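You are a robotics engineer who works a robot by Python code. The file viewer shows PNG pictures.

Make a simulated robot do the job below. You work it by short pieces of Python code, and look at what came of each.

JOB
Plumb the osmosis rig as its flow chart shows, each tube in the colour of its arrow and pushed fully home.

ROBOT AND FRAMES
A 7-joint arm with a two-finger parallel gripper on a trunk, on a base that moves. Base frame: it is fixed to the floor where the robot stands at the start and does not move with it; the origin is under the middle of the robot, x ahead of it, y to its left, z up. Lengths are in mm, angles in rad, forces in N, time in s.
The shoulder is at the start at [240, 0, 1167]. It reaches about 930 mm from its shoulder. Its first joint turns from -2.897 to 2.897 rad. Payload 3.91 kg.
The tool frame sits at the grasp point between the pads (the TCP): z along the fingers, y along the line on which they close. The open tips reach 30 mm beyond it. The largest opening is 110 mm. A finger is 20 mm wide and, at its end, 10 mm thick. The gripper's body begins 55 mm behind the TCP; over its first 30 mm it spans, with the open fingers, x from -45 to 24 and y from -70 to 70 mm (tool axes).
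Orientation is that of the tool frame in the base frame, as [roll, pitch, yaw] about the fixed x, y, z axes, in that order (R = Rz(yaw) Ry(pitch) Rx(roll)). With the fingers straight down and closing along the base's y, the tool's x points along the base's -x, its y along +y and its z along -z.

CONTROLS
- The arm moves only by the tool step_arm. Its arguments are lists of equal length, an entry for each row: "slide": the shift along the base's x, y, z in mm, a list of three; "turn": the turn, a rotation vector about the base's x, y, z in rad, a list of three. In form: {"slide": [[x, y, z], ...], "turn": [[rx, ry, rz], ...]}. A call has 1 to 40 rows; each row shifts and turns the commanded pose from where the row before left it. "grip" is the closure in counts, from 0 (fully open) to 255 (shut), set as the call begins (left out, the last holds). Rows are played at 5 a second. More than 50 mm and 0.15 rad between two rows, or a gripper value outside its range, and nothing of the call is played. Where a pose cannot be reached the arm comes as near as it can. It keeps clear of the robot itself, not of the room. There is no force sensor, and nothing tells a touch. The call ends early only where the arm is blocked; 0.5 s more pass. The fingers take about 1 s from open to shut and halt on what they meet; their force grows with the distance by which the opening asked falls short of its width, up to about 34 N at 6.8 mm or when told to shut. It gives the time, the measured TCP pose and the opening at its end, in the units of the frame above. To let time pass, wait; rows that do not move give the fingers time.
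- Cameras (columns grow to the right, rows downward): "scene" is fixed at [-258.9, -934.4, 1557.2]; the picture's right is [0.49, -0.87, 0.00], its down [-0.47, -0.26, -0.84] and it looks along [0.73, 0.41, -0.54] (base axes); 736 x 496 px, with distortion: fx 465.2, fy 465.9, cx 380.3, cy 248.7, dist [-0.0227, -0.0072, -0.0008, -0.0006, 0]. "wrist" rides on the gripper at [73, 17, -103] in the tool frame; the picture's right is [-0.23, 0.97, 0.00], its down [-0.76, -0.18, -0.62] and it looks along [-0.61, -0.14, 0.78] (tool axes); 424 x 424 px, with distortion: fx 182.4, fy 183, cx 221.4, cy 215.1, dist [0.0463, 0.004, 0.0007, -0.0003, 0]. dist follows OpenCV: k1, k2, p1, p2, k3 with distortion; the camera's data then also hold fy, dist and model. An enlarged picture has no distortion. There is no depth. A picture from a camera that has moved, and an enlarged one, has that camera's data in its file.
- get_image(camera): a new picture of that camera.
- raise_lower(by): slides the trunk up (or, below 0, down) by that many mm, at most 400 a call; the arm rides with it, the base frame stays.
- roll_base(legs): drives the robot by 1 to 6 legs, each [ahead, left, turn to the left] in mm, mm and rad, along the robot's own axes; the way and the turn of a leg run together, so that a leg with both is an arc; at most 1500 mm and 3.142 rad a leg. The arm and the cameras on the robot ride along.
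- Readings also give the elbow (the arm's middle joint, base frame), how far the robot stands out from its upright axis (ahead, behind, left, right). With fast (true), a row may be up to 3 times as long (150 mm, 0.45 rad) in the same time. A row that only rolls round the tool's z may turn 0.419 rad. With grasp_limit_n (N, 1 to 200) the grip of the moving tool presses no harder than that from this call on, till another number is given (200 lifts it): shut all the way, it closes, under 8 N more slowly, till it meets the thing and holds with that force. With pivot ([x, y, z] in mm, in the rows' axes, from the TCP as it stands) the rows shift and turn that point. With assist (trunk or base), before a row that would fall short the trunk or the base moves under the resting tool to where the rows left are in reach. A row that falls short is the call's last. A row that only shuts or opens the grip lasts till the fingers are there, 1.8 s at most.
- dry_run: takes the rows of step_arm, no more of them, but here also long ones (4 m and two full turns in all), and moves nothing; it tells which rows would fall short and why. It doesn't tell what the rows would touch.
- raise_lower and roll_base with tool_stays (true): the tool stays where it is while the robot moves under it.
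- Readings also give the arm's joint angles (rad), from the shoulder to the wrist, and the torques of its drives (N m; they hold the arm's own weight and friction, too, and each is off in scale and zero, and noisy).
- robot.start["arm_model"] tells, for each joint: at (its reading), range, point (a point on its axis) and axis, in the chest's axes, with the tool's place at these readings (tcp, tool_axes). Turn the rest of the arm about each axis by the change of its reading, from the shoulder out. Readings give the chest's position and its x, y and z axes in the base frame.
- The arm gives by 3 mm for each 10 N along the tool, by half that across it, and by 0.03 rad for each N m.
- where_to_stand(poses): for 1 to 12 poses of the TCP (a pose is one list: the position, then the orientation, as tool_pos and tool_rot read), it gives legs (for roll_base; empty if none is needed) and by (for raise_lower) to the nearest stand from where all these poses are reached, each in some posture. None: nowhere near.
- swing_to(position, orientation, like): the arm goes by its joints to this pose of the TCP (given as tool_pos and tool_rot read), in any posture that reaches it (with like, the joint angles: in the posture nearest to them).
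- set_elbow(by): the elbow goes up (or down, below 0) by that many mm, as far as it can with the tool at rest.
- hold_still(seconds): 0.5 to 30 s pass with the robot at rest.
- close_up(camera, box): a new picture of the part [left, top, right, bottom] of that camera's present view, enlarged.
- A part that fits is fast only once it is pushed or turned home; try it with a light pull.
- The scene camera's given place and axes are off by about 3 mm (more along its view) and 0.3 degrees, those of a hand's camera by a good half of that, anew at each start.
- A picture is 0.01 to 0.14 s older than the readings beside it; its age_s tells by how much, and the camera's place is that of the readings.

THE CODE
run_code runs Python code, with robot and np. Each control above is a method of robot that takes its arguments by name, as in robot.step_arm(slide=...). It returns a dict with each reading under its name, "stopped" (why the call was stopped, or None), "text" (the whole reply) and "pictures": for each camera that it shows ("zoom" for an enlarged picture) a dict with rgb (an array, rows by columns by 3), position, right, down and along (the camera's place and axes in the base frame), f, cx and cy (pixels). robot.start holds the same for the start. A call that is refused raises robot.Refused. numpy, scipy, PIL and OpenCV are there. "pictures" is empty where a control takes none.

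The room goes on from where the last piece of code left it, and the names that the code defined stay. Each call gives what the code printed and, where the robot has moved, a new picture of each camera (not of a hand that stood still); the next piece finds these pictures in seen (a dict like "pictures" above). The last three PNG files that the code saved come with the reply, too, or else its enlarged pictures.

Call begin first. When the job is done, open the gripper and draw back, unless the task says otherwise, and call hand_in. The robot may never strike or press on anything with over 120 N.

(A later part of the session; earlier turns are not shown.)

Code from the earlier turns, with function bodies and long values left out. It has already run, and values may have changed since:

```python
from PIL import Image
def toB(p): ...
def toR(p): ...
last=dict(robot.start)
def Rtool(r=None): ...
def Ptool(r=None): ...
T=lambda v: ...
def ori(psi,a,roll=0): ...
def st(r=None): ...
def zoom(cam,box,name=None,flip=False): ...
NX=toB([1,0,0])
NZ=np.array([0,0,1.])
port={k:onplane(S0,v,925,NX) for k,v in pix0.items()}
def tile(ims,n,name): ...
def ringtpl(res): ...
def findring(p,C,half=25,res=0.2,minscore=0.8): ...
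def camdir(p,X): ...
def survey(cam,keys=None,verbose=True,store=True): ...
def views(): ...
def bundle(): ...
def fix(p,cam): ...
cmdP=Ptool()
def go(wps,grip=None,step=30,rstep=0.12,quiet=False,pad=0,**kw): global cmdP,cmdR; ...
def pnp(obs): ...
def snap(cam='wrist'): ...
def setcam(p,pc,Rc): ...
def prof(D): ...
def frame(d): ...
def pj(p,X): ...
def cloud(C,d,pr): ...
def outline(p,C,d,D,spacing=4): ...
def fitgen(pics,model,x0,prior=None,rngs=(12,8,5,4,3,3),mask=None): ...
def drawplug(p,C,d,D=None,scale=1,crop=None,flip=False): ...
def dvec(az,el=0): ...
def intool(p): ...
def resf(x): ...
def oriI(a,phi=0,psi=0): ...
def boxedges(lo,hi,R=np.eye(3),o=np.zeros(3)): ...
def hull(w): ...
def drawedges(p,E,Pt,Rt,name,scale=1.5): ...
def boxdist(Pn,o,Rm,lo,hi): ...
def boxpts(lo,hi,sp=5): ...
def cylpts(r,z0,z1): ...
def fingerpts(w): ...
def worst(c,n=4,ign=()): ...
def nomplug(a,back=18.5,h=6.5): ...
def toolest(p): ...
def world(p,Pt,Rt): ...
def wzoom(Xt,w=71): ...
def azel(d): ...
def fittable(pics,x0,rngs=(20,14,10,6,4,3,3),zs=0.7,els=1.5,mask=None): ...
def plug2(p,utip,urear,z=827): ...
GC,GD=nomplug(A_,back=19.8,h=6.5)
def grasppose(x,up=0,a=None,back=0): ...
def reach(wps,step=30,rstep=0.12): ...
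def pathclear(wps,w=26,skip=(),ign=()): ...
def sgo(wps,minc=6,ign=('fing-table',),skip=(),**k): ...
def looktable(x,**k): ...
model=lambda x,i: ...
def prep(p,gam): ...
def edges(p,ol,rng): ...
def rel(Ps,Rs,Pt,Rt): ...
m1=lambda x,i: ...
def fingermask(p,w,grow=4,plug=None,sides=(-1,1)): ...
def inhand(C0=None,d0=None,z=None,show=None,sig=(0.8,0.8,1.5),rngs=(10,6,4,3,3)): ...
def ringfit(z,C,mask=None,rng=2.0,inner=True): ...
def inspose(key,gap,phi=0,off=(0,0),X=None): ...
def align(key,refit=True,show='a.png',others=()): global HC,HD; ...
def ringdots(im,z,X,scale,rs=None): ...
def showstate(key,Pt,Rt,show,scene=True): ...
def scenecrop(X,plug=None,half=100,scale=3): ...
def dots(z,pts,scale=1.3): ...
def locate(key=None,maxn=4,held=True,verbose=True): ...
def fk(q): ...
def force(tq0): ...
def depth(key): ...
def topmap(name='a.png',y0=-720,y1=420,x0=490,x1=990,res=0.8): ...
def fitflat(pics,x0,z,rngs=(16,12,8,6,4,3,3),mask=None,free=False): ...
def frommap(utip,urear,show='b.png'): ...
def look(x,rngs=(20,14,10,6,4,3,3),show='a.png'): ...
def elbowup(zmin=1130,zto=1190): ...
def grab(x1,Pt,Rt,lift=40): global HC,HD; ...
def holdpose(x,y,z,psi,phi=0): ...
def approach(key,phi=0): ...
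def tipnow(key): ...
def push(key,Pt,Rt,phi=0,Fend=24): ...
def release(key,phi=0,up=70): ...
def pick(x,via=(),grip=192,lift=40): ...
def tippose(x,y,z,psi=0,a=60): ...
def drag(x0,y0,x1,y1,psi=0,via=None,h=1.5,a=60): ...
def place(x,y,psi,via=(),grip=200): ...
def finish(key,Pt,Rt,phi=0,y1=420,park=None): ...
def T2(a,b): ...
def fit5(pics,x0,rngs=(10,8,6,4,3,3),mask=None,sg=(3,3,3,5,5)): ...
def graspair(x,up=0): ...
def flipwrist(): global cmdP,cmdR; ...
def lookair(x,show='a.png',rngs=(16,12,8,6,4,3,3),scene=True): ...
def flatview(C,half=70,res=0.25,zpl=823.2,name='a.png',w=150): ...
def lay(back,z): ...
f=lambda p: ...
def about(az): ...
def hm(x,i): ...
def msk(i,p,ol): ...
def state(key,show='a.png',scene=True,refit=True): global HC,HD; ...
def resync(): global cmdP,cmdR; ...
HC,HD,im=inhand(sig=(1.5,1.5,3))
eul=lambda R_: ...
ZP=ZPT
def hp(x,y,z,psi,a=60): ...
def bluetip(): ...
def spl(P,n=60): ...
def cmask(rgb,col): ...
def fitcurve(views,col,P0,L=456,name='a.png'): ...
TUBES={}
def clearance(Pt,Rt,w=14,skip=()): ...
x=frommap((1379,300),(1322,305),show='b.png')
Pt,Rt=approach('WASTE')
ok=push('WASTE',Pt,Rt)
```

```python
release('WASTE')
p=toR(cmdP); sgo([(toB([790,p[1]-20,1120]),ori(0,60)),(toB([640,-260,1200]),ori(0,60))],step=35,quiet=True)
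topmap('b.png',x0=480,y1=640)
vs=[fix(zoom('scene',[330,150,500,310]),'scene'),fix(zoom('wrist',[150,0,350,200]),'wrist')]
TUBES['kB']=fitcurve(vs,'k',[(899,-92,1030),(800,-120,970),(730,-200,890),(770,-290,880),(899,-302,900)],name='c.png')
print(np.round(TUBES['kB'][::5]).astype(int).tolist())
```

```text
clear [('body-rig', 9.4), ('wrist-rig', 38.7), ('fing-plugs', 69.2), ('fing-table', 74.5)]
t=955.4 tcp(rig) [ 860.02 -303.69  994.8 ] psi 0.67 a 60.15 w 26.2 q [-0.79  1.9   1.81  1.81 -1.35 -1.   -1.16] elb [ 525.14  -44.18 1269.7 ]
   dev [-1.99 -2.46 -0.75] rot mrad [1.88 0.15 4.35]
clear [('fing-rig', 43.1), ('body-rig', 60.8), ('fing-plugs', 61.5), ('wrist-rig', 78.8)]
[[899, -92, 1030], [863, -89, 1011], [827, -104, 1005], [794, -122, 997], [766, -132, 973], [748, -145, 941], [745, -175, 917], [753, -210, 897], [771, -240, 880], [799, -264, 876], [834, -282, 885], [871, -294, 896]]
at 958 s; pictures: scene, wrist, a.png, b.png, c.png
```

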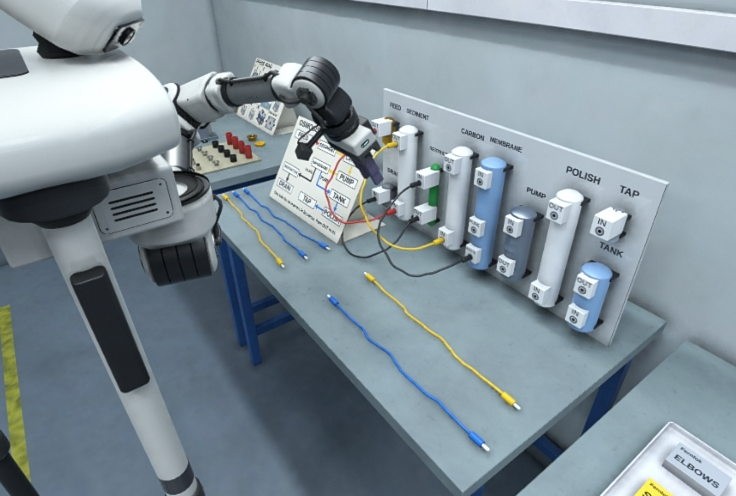

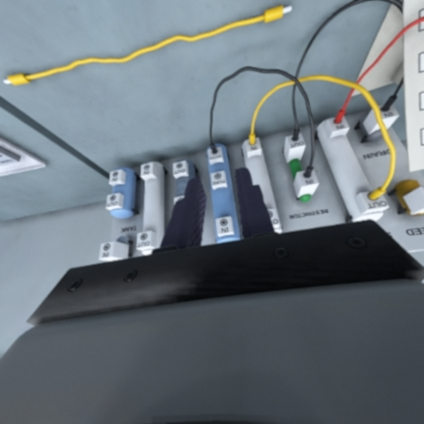

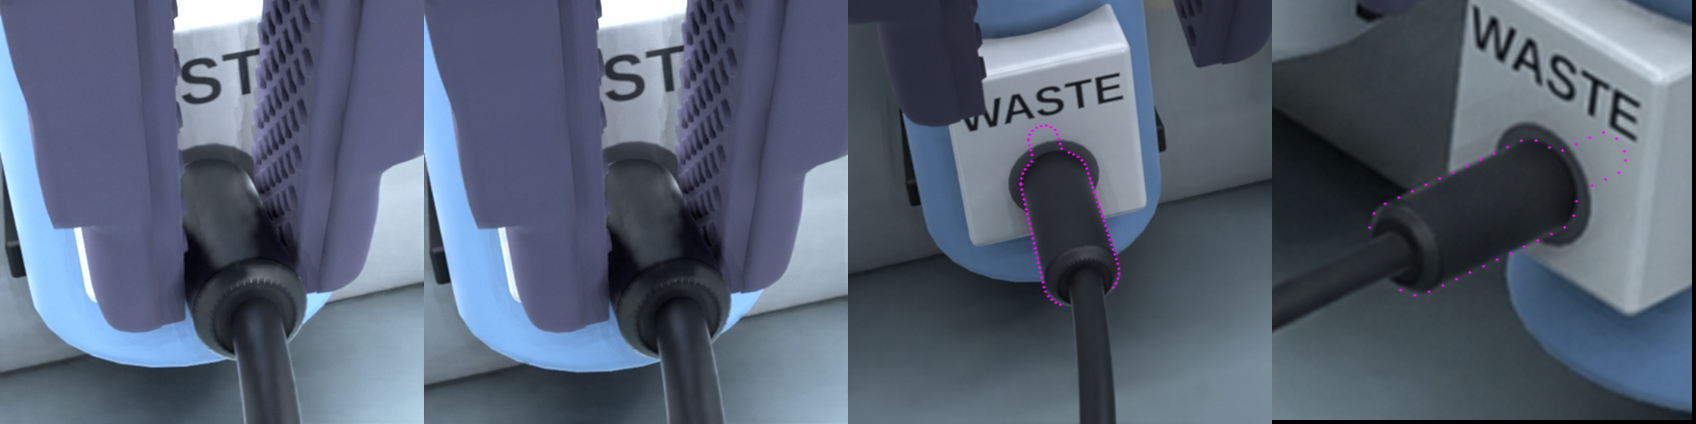

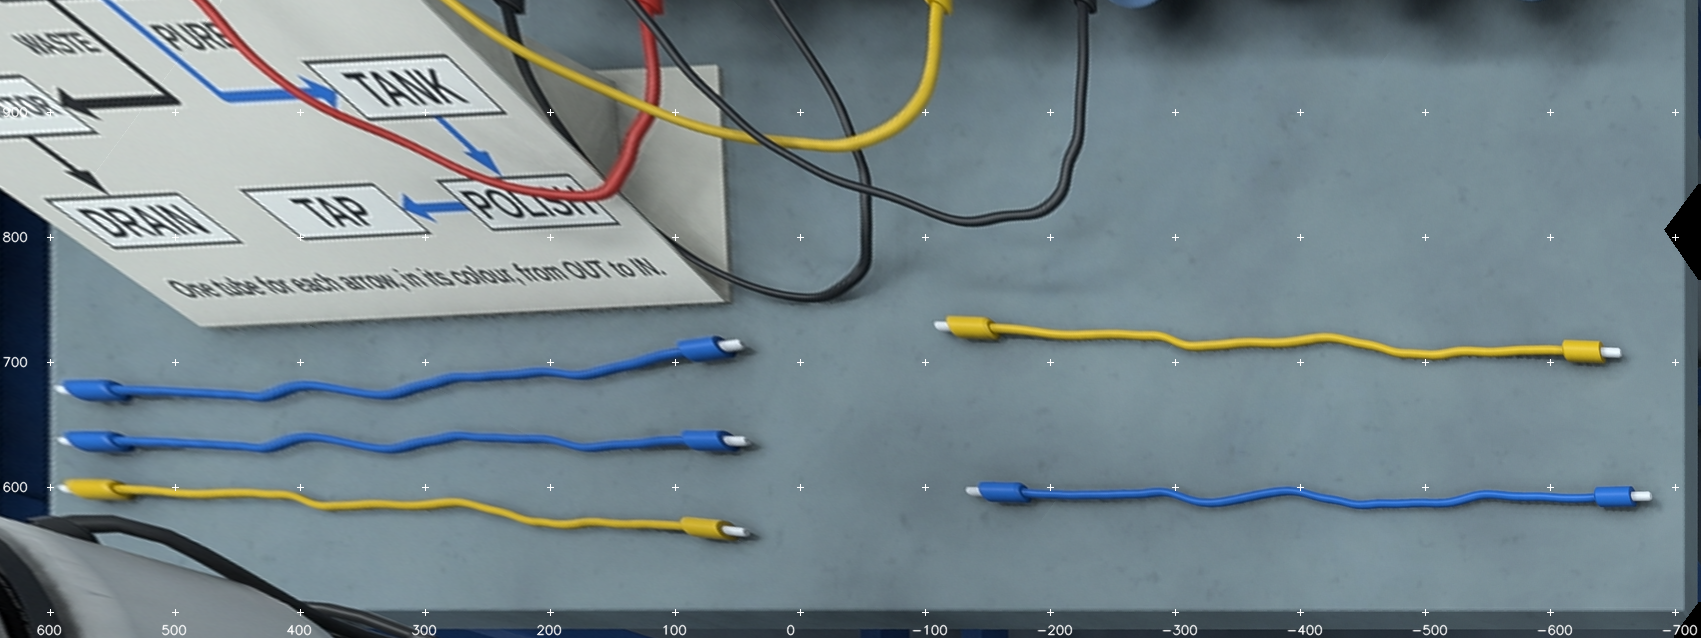

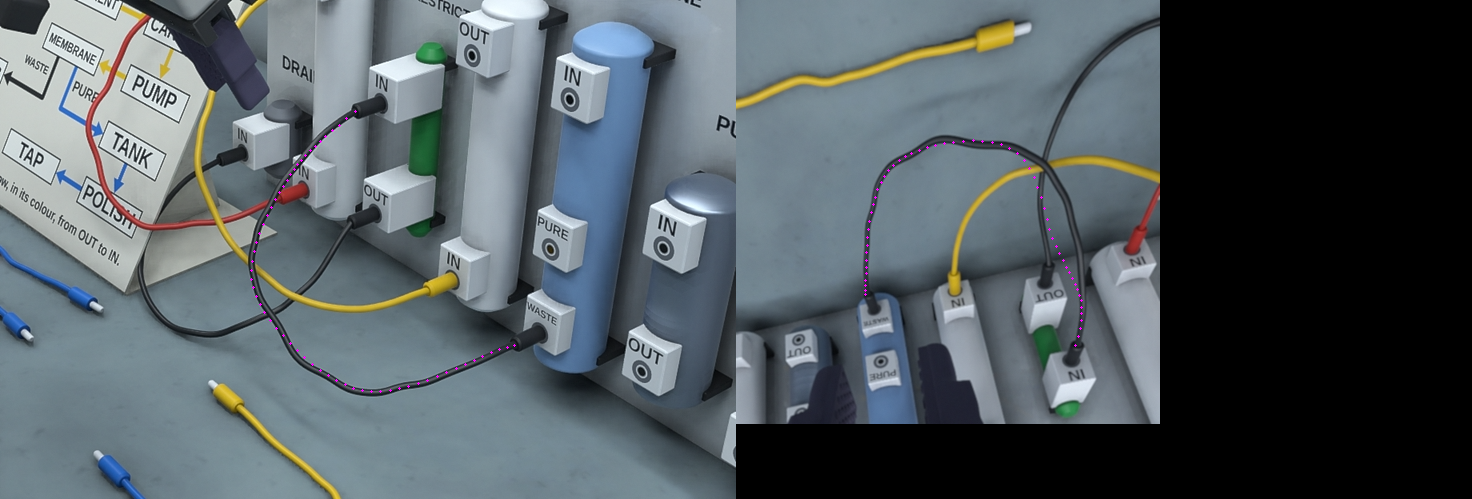

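```python
x=frommap((1651,496),(1595,496),show='b.png')
pick(x,via=[(toB([620,-470,1120]),ori(-50,60))])
```

```text
scene plug [ 592.05 -667.5   827.    -88.89    0.  ] [(87, 0.22)] init [ 591.97 -666.7   827.    -90.      0.  ]
clear [('cam-table', 91.4), ('body-table', 92.1), ('wrist-table', 119.5), ('fing-kB', 245.2)]
t=962.6 tcp(rig) [ 591.12 -637.57  876.8 ] psi -88.83 a 60.15 w 26.2 q [-0.35  1.41  1.77  2.04 -1.24 -0.95 -0.2 ] elb [ 607.19 -178.96 1099.3 ]
   dev [-0.33 -1.21  0.32] rot mrad [ 2.61 -0.46  1.12]
t=963.7 tcp(rig) [ 591.2  -637.75  877.2 ] psi -88.83 a 60.15 w 26.2 q [-0.27  1.69  1.95  2.04 -1.34 -0.67 -0.31] elb [ 615.23 -200.99 1194.6 ]
   dev [-0.25 -1.39  0.72]
plug [ 589.86 -672.96  826.3   -92.96    0.  ] [(93, 0.86)] free [ 590.47 -668.01  829.59  -92.5     4.99] [(112, 0.16)]
Traceback (most recent call last):
  File "code145", line 2, in <module>
    pick(x,via=[(toB([620,-470,1120]),ori(-50,60))])
    ~~~~^^^^^^^^^^^^^^^^^^^^^^^^^^^^^^^^^^^^^^^^^^^^
  File "code50", line 6, in pick
    if np.hypot(*(x1-x)[:2])>6 or abs(x1[3]-x[3])>6 or abs(look.free[2]-ZP)>3 or abs(look.free[4])>4: raise RuntimeError('plug not as expected')
                                                                                                      ^^^^^^^^^^^^^^^^^^^^^^^^^^^^^^^^^^^^^^^^^^
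RuntimeError: plug not as expected
at 964 s; pictures: scene, wrist, b.png, a.png
```

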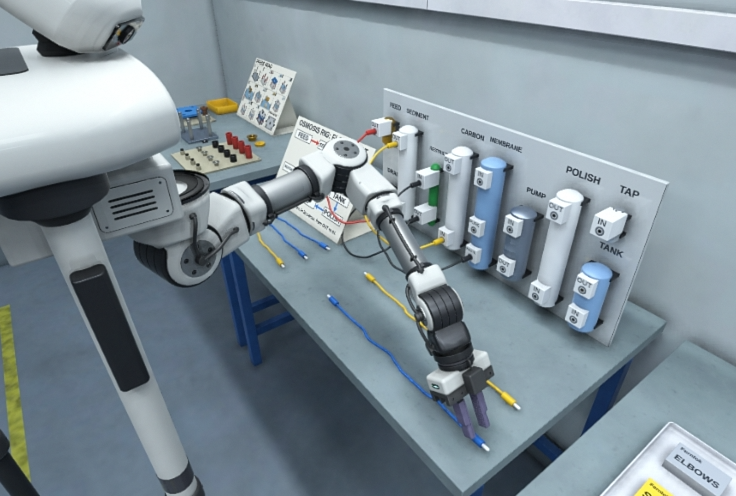

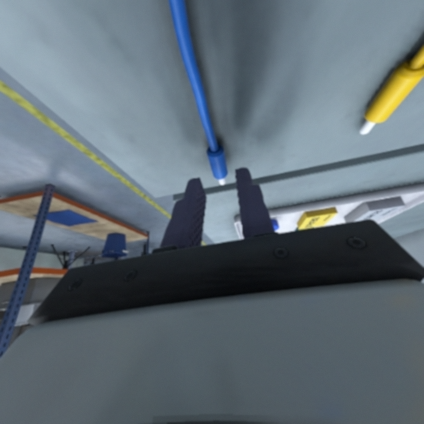

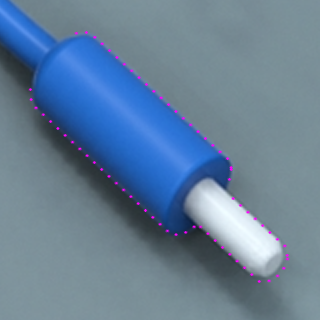

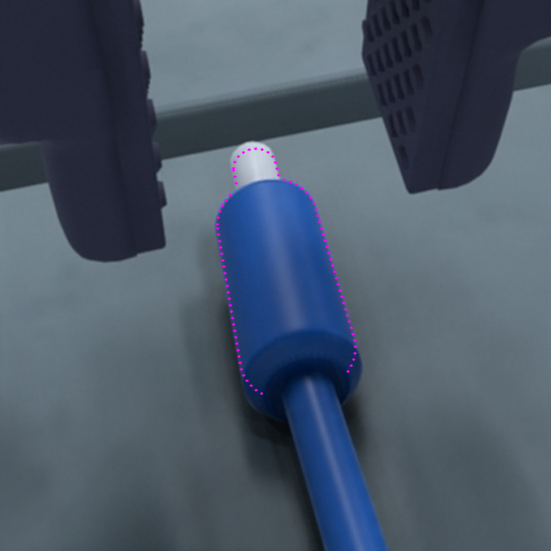

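```python
def grab2(x1,Pt,Rt,lift=40):
    global HC,HD
    go([rel(*graspair(x1,5),Pt,Rt)],step=12,pad=1,quiet=True); tq=np.array(last['joint torques'])
    x2,Pt,Rt=lookair(x1,show=None,rngs=(10,6,4,3,3)); im0=look.im
    if np.linalg.norm((x2-x1)[:3])>4 or np.abs(x2-x1)[3:].max()>4: Image.fromarray(im0).save('a.png'); raise RuntimeError('moved')
    x2[2]=max(x2[2],ZP-0.3)
    go([rel(*graspair(x2,0),Pt,Rt)],step=3,pad=1,quiet=True); HC=GC; print('touch F',force(tq))
    go([(cmdP,None)],grip=255,pad=2,quiet=True); print('width',last['gripper_width'])
    go([(cmdP+NZ*lift,None)],step=12,pad=1)
    HC,HD,im=inhand(); tile([im0,im],2,'a.png')
def pick(x,via=(),grip=192,lift=40):
    sgo(list(via)+[grasppose(x,120,back=10),grasppose(x,25,back=5)],grip=grip,pad=1)
    elbowup()
    x1,Pt,Rt=look(x); f=look.free
    if np.hypot(*(f-x)[:2])>7 or abs(f[3]-x[3])>7 or abs(f[2]-ZP)>5 or abs(f[4])>8 or look.q>0.4: raise RuntimeError('plug not as expected')
    grab2(f,Pt,Rt,lift)
x1,Pt,Rt=look(x,show=None); grab2(look.free,Pt,Rt)
```

```text
plug [ 589.86 -672.94  826.3   -92.98    0.  ] [(93, 0.75)] free [ 590.47 -668.03  829.58  -92.52    5.01] [(112, 0.16)]
plug [ 590.79 -667.94  829.14  -92.52    5.  ] [(104, 0.15)]
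touch F [-0.3   1.21  1.86]
width 12.1
t=967.9 tcp(rig) [ 592.53 -638.81  890.8 ] psi -92.75 a 55.11 w 12.1 q [-0.32  1.7   1.92  2.05 -1.44 -0.6  -0.15] elb [ 607.36 -185.33 1192.4 ]
   dev [-1.07  0.19 -1.18] rot mrad [1.96 3.42 1.25]
inhand along,up,pitch,y,yaw [-0.04 -0.1   0.13  0.2  -0.08] [(49, 0.14)]
at 968 s; pictures: scene, wrist, a.png
```

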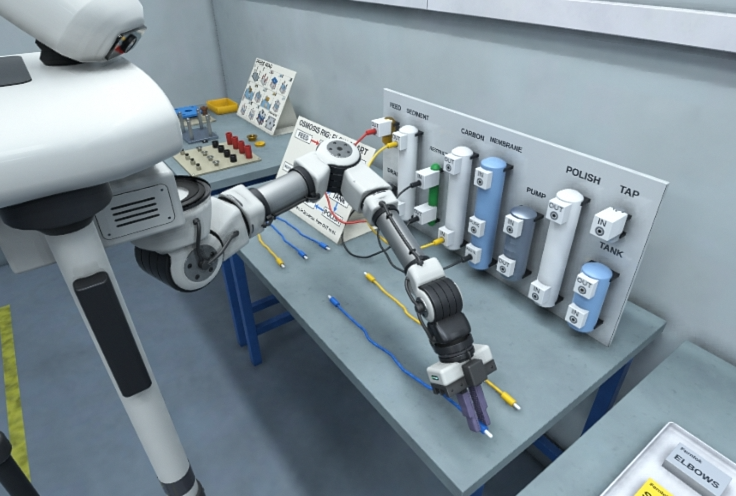

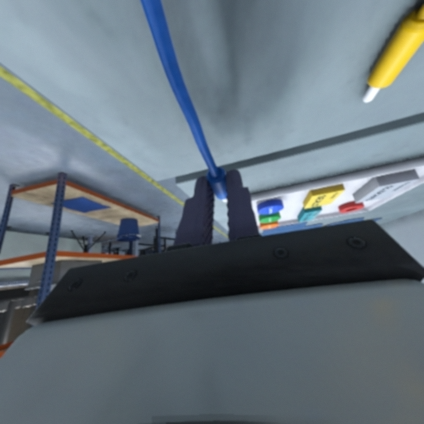

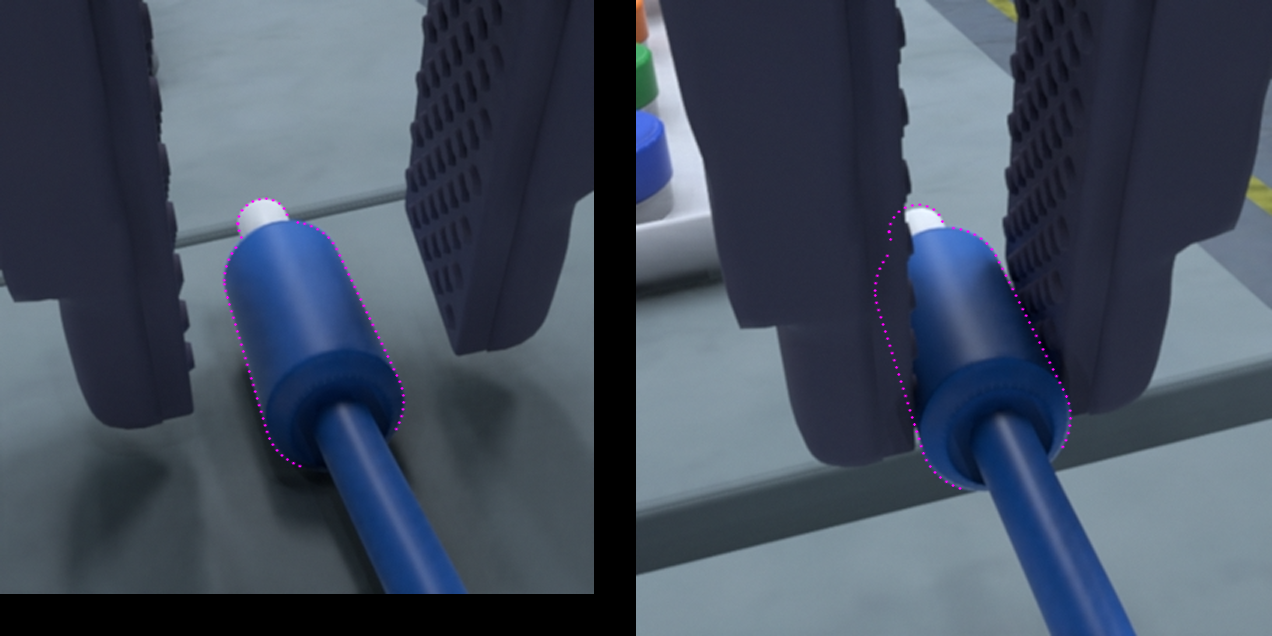

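```python
sgo([hp(600,-620,1000,-85),hp(720,-570,1050,-60),hp(825,-580,990,-25),hp(870,-602,925,-5),inspose('TANK_IN',22)],step=15,rstep=0.08,pad=1)
Pt,Rt=approach('TANK_IN')
topmap('b.png',x0=480,y1=640)
```

```text
clear [('fing-rig', 39.2), ('body-rig', 50.5), ('wrist-rig', 77.0), ('cam-table', 96.4)]
t=975.6 tcp(rig) [ 863.6  -607.41  923.8 ] psi 0.18 a 59.98 w 12.2 q [-0.04  1.7   1.89  1.34 -1.23 -1.18 -1.44] elb [ 619.06 -287.02 1192.4 ]
   dev [-2.06 -1.   -0.91] rot mrad [-0.51 -2.6   1.65]
inhand along,up,pitch,y,yaw [ 0.09 -0.06  0.32  0.17 -0.19] [(43, 0.4)]
  own ring rejected (np.float64(0.98), 26, 0.018)
  locate POL_IN(270: -0.5 -0.2) shift [-0.09  0.37  0.18]
  tip - port [-23.99   0.23  -0.89] az,el [0.05 0.35] w 12.2
inhand along,up,pitch,y,yaw [ 0.    0.    0.47  0.17 -0.21] [(44, 0.13)]
  locate TANK_IN(28: -0.3 -0.1) POL_IN(270: -0.9 0.0) shift [-0.62  0.48  0.33]
  tip - port [-2.86 -1.32  0.65] az,el [-0.09 -0.15] w 12.2
inhand along,up,pitch,y,yaw [-0.02  0.    0.42  0.19 -0.17] [(45, 0.12)]
  locate TANK_IN(54: -0.4 -0.0) POL_IN(270: -1.0 0.0) shift [-0.68  0.52  0.33]
  tip - port [-3.09  0.07 -0.33] az,el [-0.05 -0.22] w 12.2
at 978 s; pictures: scene, wrist, a.png, b.png
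```

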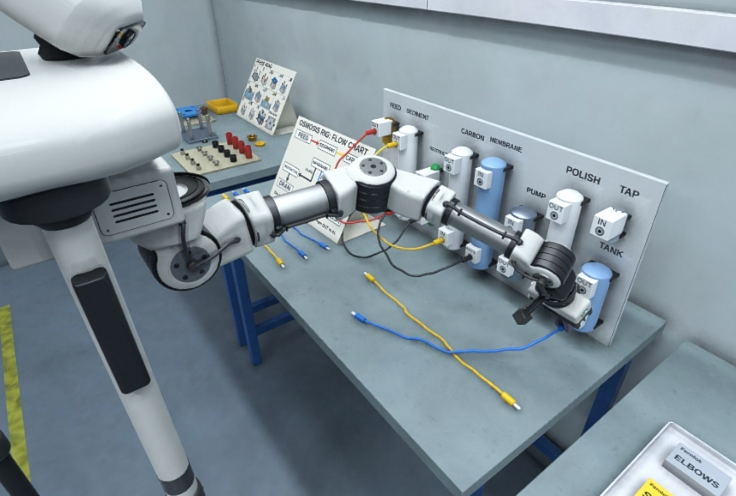

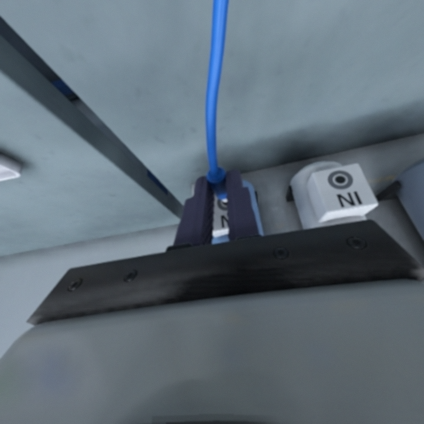

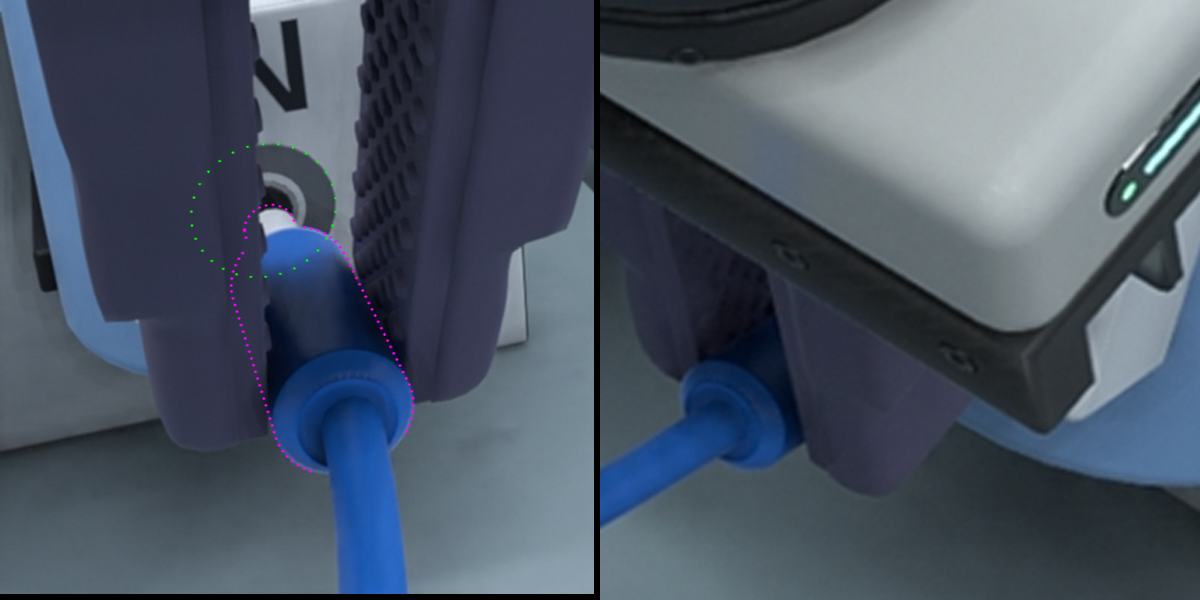

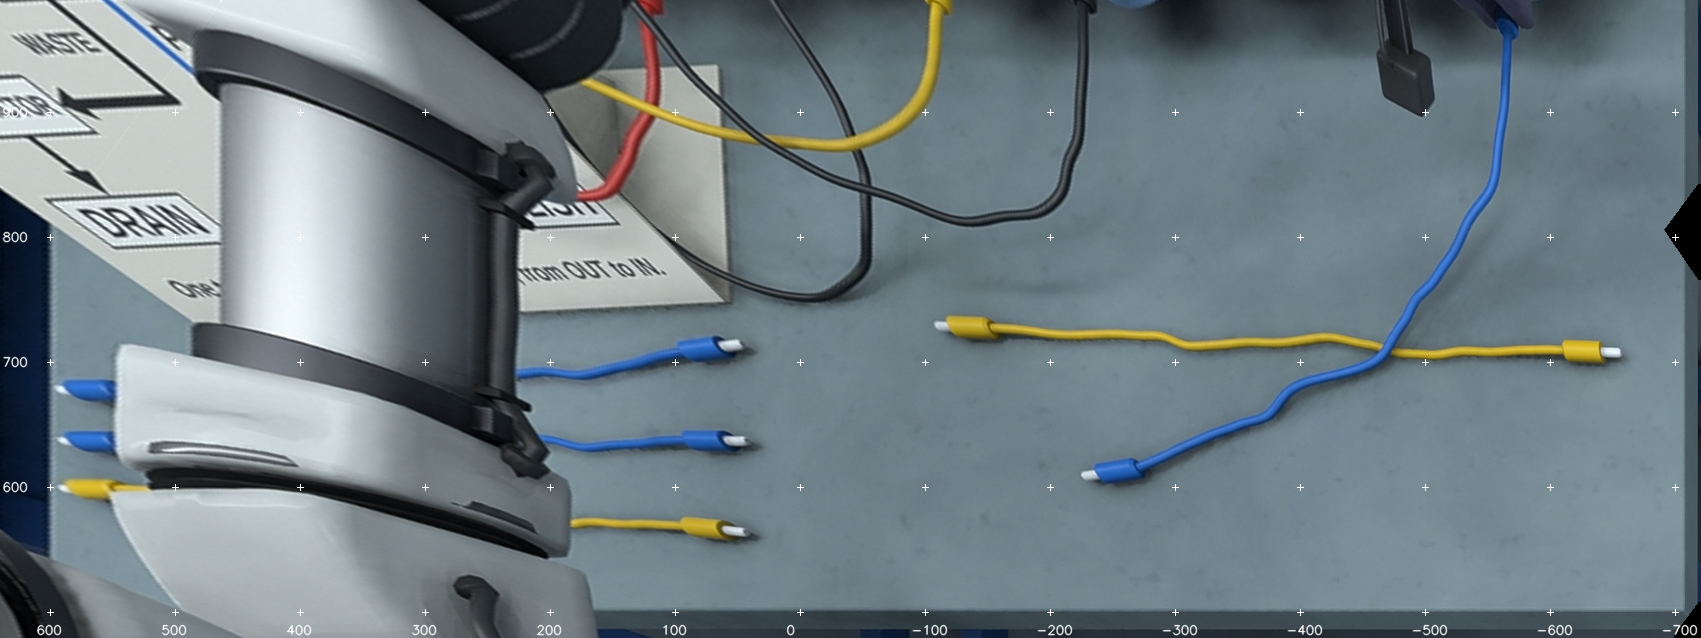

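```python
PARK3=(toB([640,-260,1200]),ori(0,60))
def finish(key,Pt,Rt,phi=0,park=None):
    ok=push(key,Pt,Rt,phi); print('home',ok)
    if ok:
        release(key,phi)
        p=toR(cmdP); sgo([(toB([790,p[1],max(p[2]+60,1130)]),ori(0,60)),park or PARK3],step=40,quiet=True)
        topmap('b.png',x0=480,y1=640)
finish('TANK_IN',Pt,Rt)
```

```text
in [4.89 0.31 0.32] F [ 4.14 -2.78  0.05]
 in [8.28 0.02 0.57] F [ 3.5  -1.22  1.25] w 12.2
 in [11.69  0.65  0.  ] F [12.06 -3.89  0.16] w 12.1
 in [14.45 -0.19  0.71] F [11.34 -3.39  0.24] w 12.1
 in [14.85 -0.03  0.38] F [15.38 -3.11  2.19] w 12.1
 in [14.88 -0.07  0.4 ] F [20.13 -4.67  0.2 ] w 12.1
 in [14.87 -0.13  0.35] F [25.36 -7.16  0.26] w 12.1
 pull [14.5  -0.29  0.76] F [-4.9   1.39  2.07]
 rest F [ 0.42 -0.5   1.49]
home True
clear [('body-rig', 10.5), ('wrist-rig', 39.4), ('fing-table', 74.2), ('cam-rig', 114.1)]
t=988.9 tcp(rig) [ 859.14 -605.22  995.6 ] psi 0.24 a 60.09 w 26.4 q [-0.06  1.79  1.81  1.37 -1.32 -1.26 -1.4 ] elb [ 615.92 -278.13 1232.4 ]
   dev [-1.5   0.28  0.34] rot mrad [-0.46 -0.19  1.17]
clear [('fing-rig', 44.2), ('fing-plugs', 61.3), ('body-rig', 67.0), ('wrist-rig', 80.3)]
at 992 s; pictures: scene, wrist, a.png, b.png
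```

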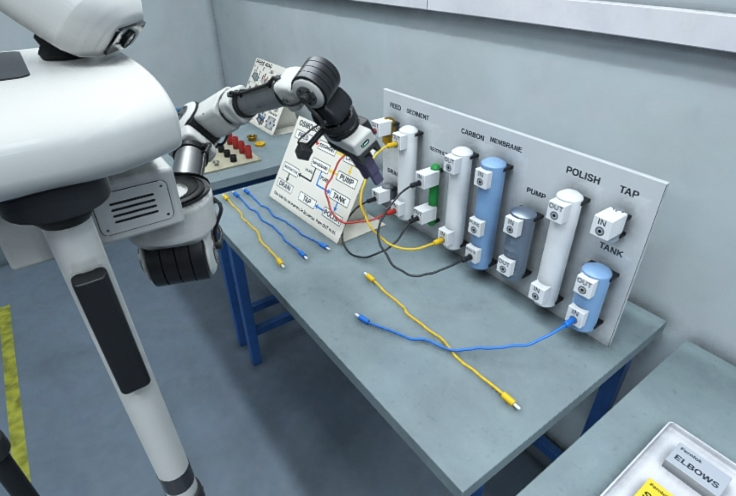

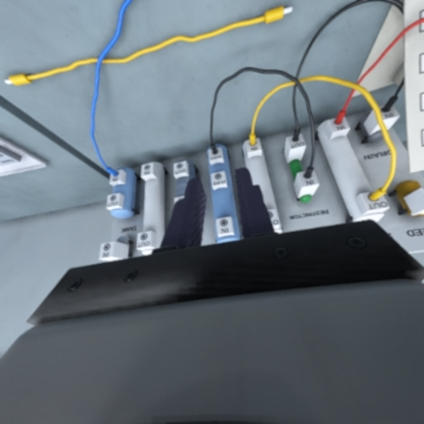

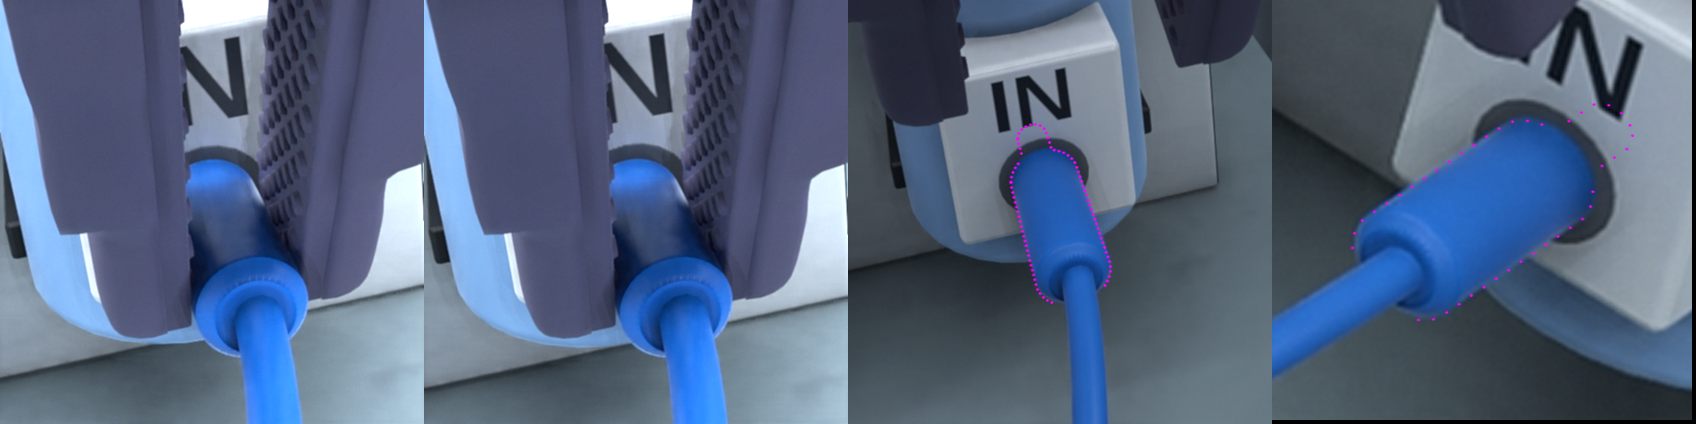

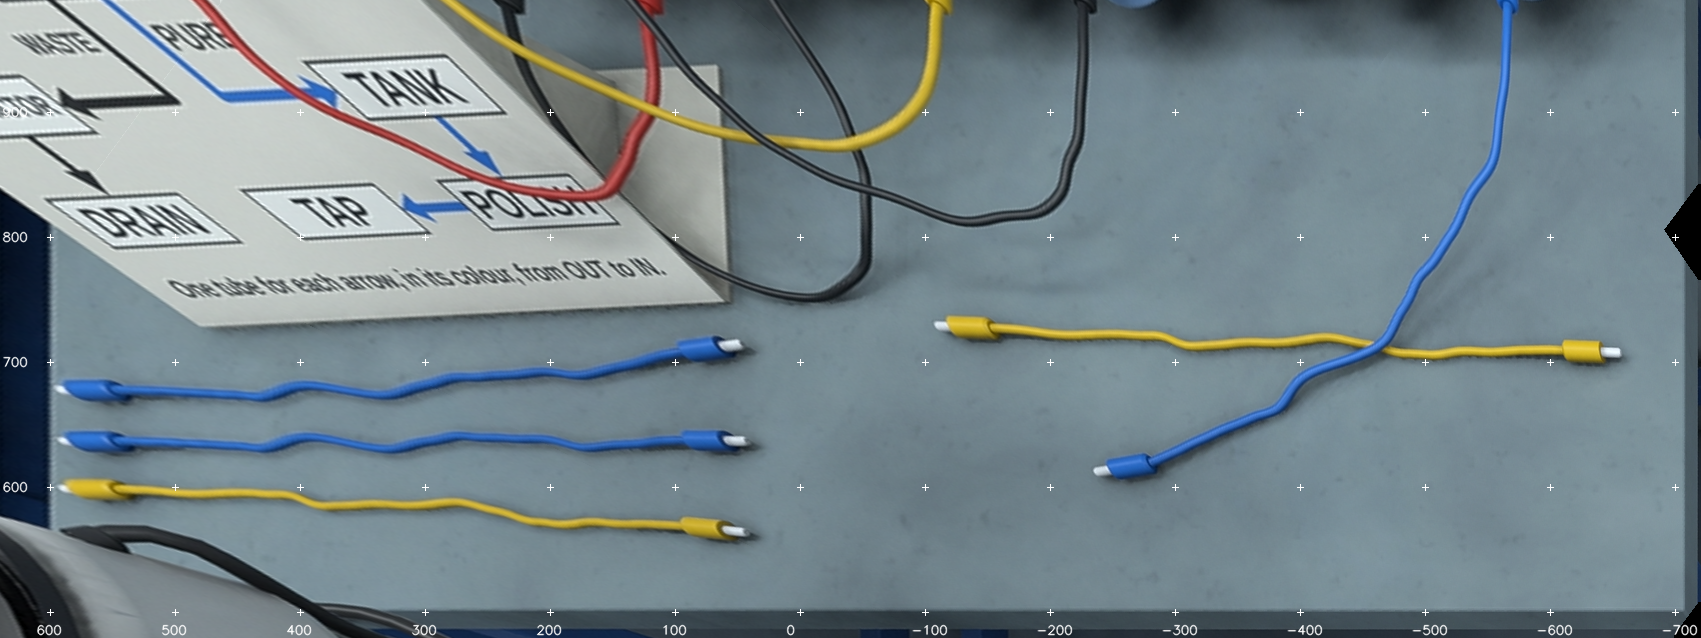

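```python
x=frommap((1094,471),(1154,462),show='b.png')
pick(x,via=[(toB([610,-290,1100]),ori(60,60))])
```

```text
scene plug [ 613.72 -253.47  827.     99.51    0.  ] [(56, 0.33)] init [ 614.4  -253.71  827.     98.53    0.  ]
clear [('cam-table', 91.4), ('body-table', 92.1), ('body-kB', 109.3), ('fing-kB', 118.6)]
would fall short: row 15, 17, 19 (row 15: joint 2, 7 at its end (1 is at the shoulder); short by 12.0 mm and 0.07 rad; another posture of the arm reaches the last pose; with assist the robot looks for a place from which the rows are in reach)
Traceback (most recent call last):
  File "code150", line 2, in <module>
    pick(x,via=[(toB([610,-290,1100]),ori(60,60))])
    ~~~~^^^^^^^^^^^^^^^^^^^^^^^^^^^^^^^^^^^^^^^^^^^
  File "code147", line 12, in pick
    sgo(list(via)+[grasppose(x,120,back=10),grasppose(x,25,back=5)],grip=grip,pad=1)
    ~~~^^^^^^^^^^^^^^^^^^^^^^^^^^^^^^^^^^^^^^^^^^^^^^^^^^^^^^^^^^^^^^^^^^^^^^^^^^^^^
  File "code26", line 44, in sgo
    if not reach(wps): raise RuntimeError('reach')
                       ^^^^^^^^^^^^^^^^^^^^^^^^^^^
RuntimeError: reach
at 992 s; pictures: scene, wrist, b.png
```

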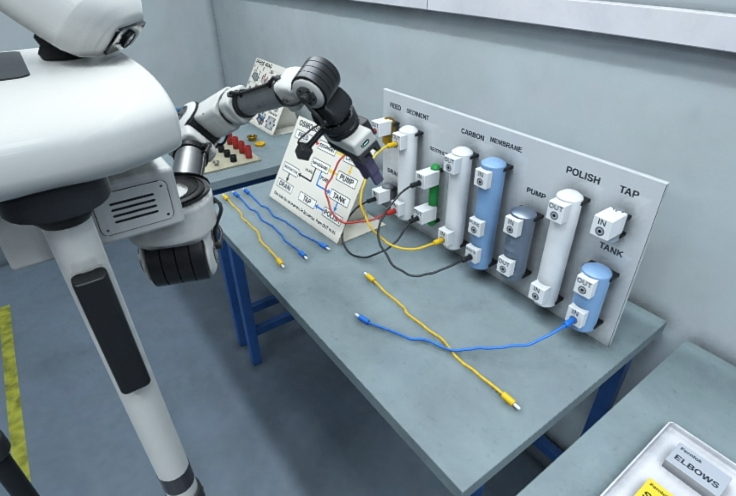

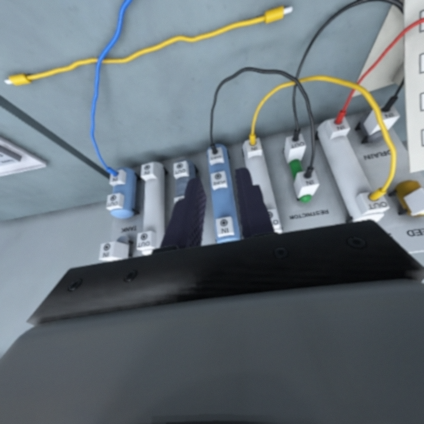

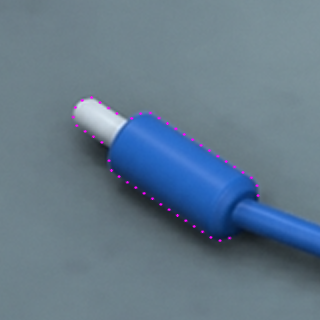

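```python
sgo([(toB([620,-430,1170]),ori(0,60))],step=35,pad=1); elbowup(1250,1290); flipwrist()
pick(x,via=[(toB([610,-330,1100]),ori(60,60))])
```

```text
clear [('fing-kB', 245.4), ('fing-yA', 256.2), ('fing-rig', 267.8), ('body-rig', 299.8)]
t=993.7 tcp(rig) [ 618.47 -431.35 1171.3 ] psi 0.15 a 60.09 w 26.4 q [-0.73  1.97  1.12  2.3  -1.64 -1.66 -1.65] elb [ 524.22  -71.67 1309.9 ]
   dev [-1.53 -1.35  1.3 ] rot mrad [-3.12  1.59  2.61]
[-0.73  1.97  1.12  2.3   1.5   1.66  1.5 ]
t=1000.0 tcp(rig) [ 620.48 -429.7  1170.1 ] psi -0.13 a 59.92 w 26.4 q [-0.74  1.98  1.12  2.3   1.5   1.64  1.51] elb [ 522.09  -68.57 1315.4 ]
clear [('cam-table', 91.4), ('body-table', 92.1), ('body-kB', 109.3), ('fing-kB', 118.6)]
t=1004.5 tcp(rig) [ 617.5  -284.97  876.4 ] psi 99.45 a 59.98 w 26.4 q [-0.67  1.75  1.99  2.14  1.62  1.64 -0.04] elb [ 560.27  -68.94 1214.  ]
   dev [-1.36 -0.79 -0.08] rot mrad [ 1.2  -4.71 -1.  ]
plug [ 613.2  -252.73  826.3    99.56    0.  ] [(107, 0.48)] free [ 613.22 -254.26  827.59   99.37   -1.17] [(106, 0.23)]
plug [ 614.12 -254.75  828.03   99.36   -1.35] [(109, 0.25)]
touch F [-0.59 -0.28  0.89]
width 12.1
t=1009.0 tcp(rig) [ 619.16 -280.53  892.2 ] psi 99.43 a 61.52 w 12.1 q [-0.71  1.79  1.95  2.17  1.59  1.63 -0.01] elb [ 550.97  -60.47 1224.5 ]
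   dev [ 0.32 -0.48 -0.88] rot mrad [-1.25 -2.79  1.62]
inhand along,up,pitch,y,yaw [ 0.39 -0.99  0.32  0.22 -0.22] [(45, 0.26)]
at 1009 s; pictures: scene, wrist, a.png
```

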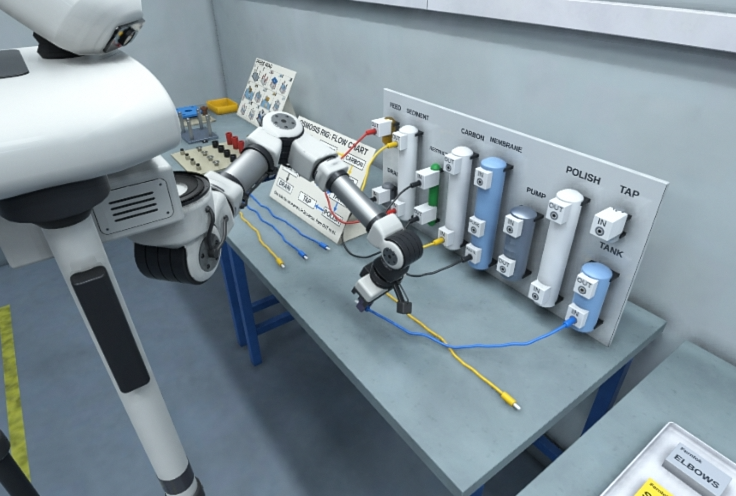

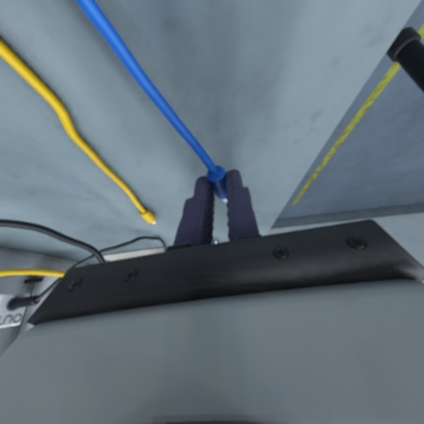

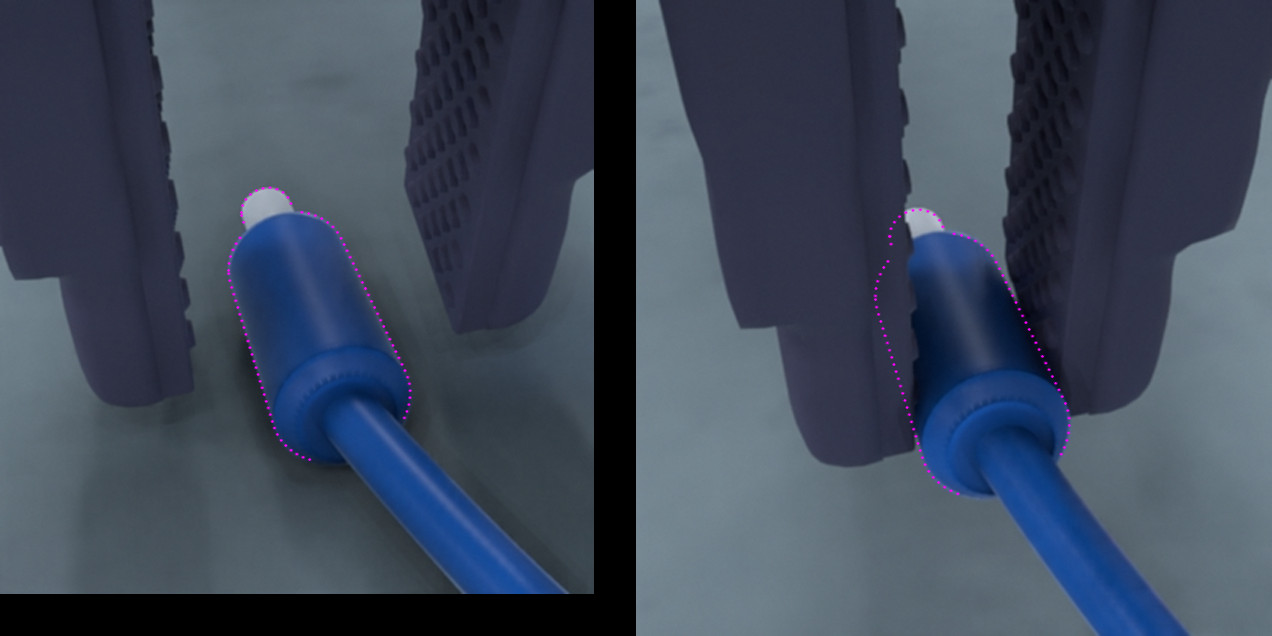

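```python
sgo([hp(635,-280,960,92),hp(760,-295,1015,50),hp(860,-302,1000,10),inspose('PURE',22)],step=15,rstep=0.08,pad=1)
Pt,Rt=approach('PURE')
topmap('b.png',x0=480,y1=640)
```

```text
clear [('fing-rig', 39.6), ('body-rig', 53.4), ('fing-plugs', 69.6), ('fing-kB', 73.4)]
t=1015.3 tcp(rig) [ 865.   -302.59 1003.7 ] psi 0.41 a 60.38 w 12.2 q [-0.81  1.78  1.68  1.79  1.85  1.15  2.05] elb [ 527.92  -34.11 1227.7 ]
   dev [-0.71 -0.82 -1.73] rot mrad [-0.53  1.05  3.31]
inhand along,up,pitch,y,yaw [ 0.05 -0.46  1.13  0.54  0.63] [(46, 0.32)]
  own ring rejected None
  locate PUMP_OUT(270: 0.5 0.5) POL_IN(270: 0.9 0.6) shift [-0.38 -0.18 -0.14]
  tip - port [-23.    -0.44  -0.6 ] az,el [1.06 0.72] w 12.2
inhand along,up,pitch,y,yaw [-0.04 -0.44  0.68  0.51  0.5 ] [(45, 0.25)]
  locate PURE(36: 0.6 -0.1) PUMP_OUT(270: 0.3 -0.1) POL_IN(270: -0.1 -0.2) shift [ 0.26 -0.58 -0.1 ]
  tip - port [-2.32  0.49  0.97] az,el [-0.11 -0.54] w 12.2
at 1017 s; pictures: scene, wrist, a.png, b.png
```

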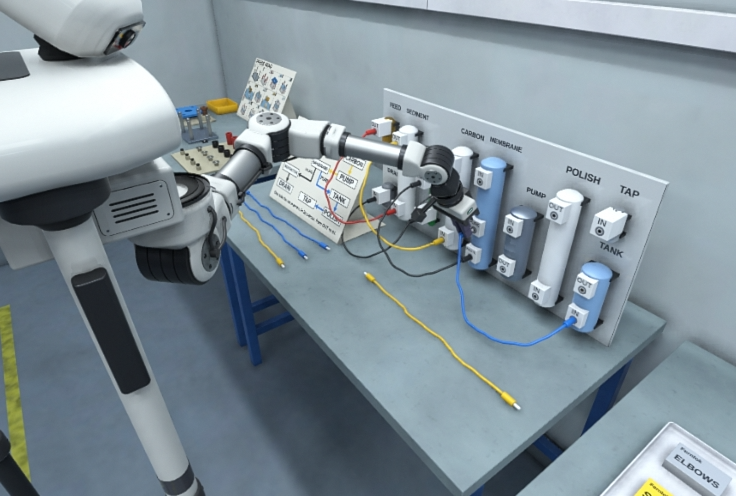

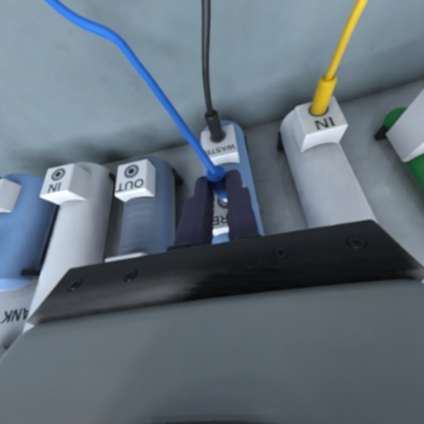

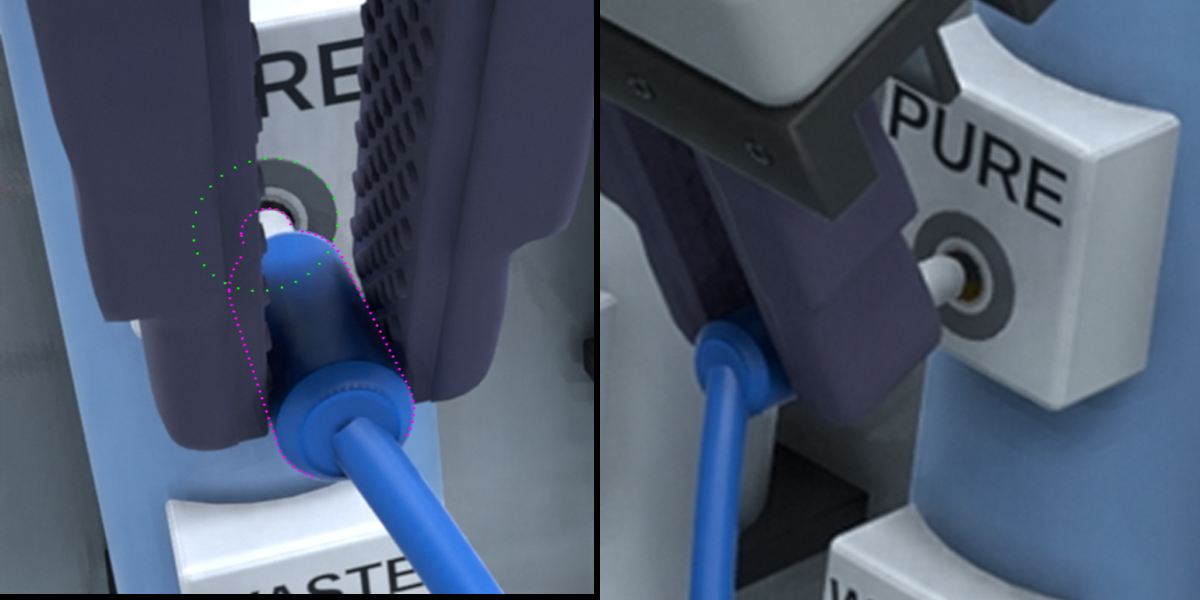

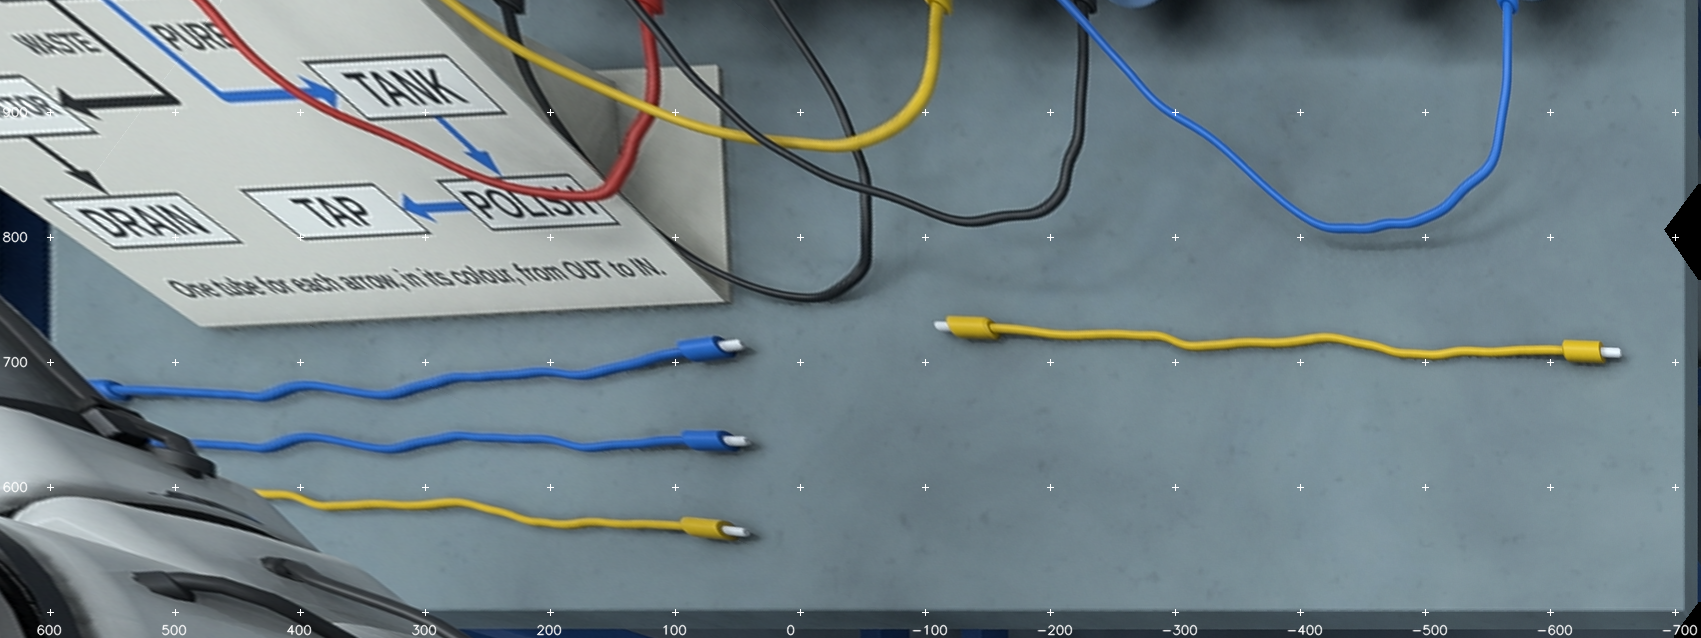

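```python
go([(cmdP-NX*25+NZ*0,None),(cmdP-NX*40+NZ*18,None)],step=8,pad=1,quiet=True)
ims=[]
z=wzoom(Rtool().T@(port['PURE']-Ptool()),36); ims.append(np.clip(z['rgb'][::-1,::-1]*1.4,0,255).astype('u1'))
for k in ('PURE','PUMP_IN','MEM_IN'): ims.append(scenecrop(port[k],half=45))
tile(ims,4,'a.png')
```

```text
at 1019 s; pictures: scene, wrist, a.png
```

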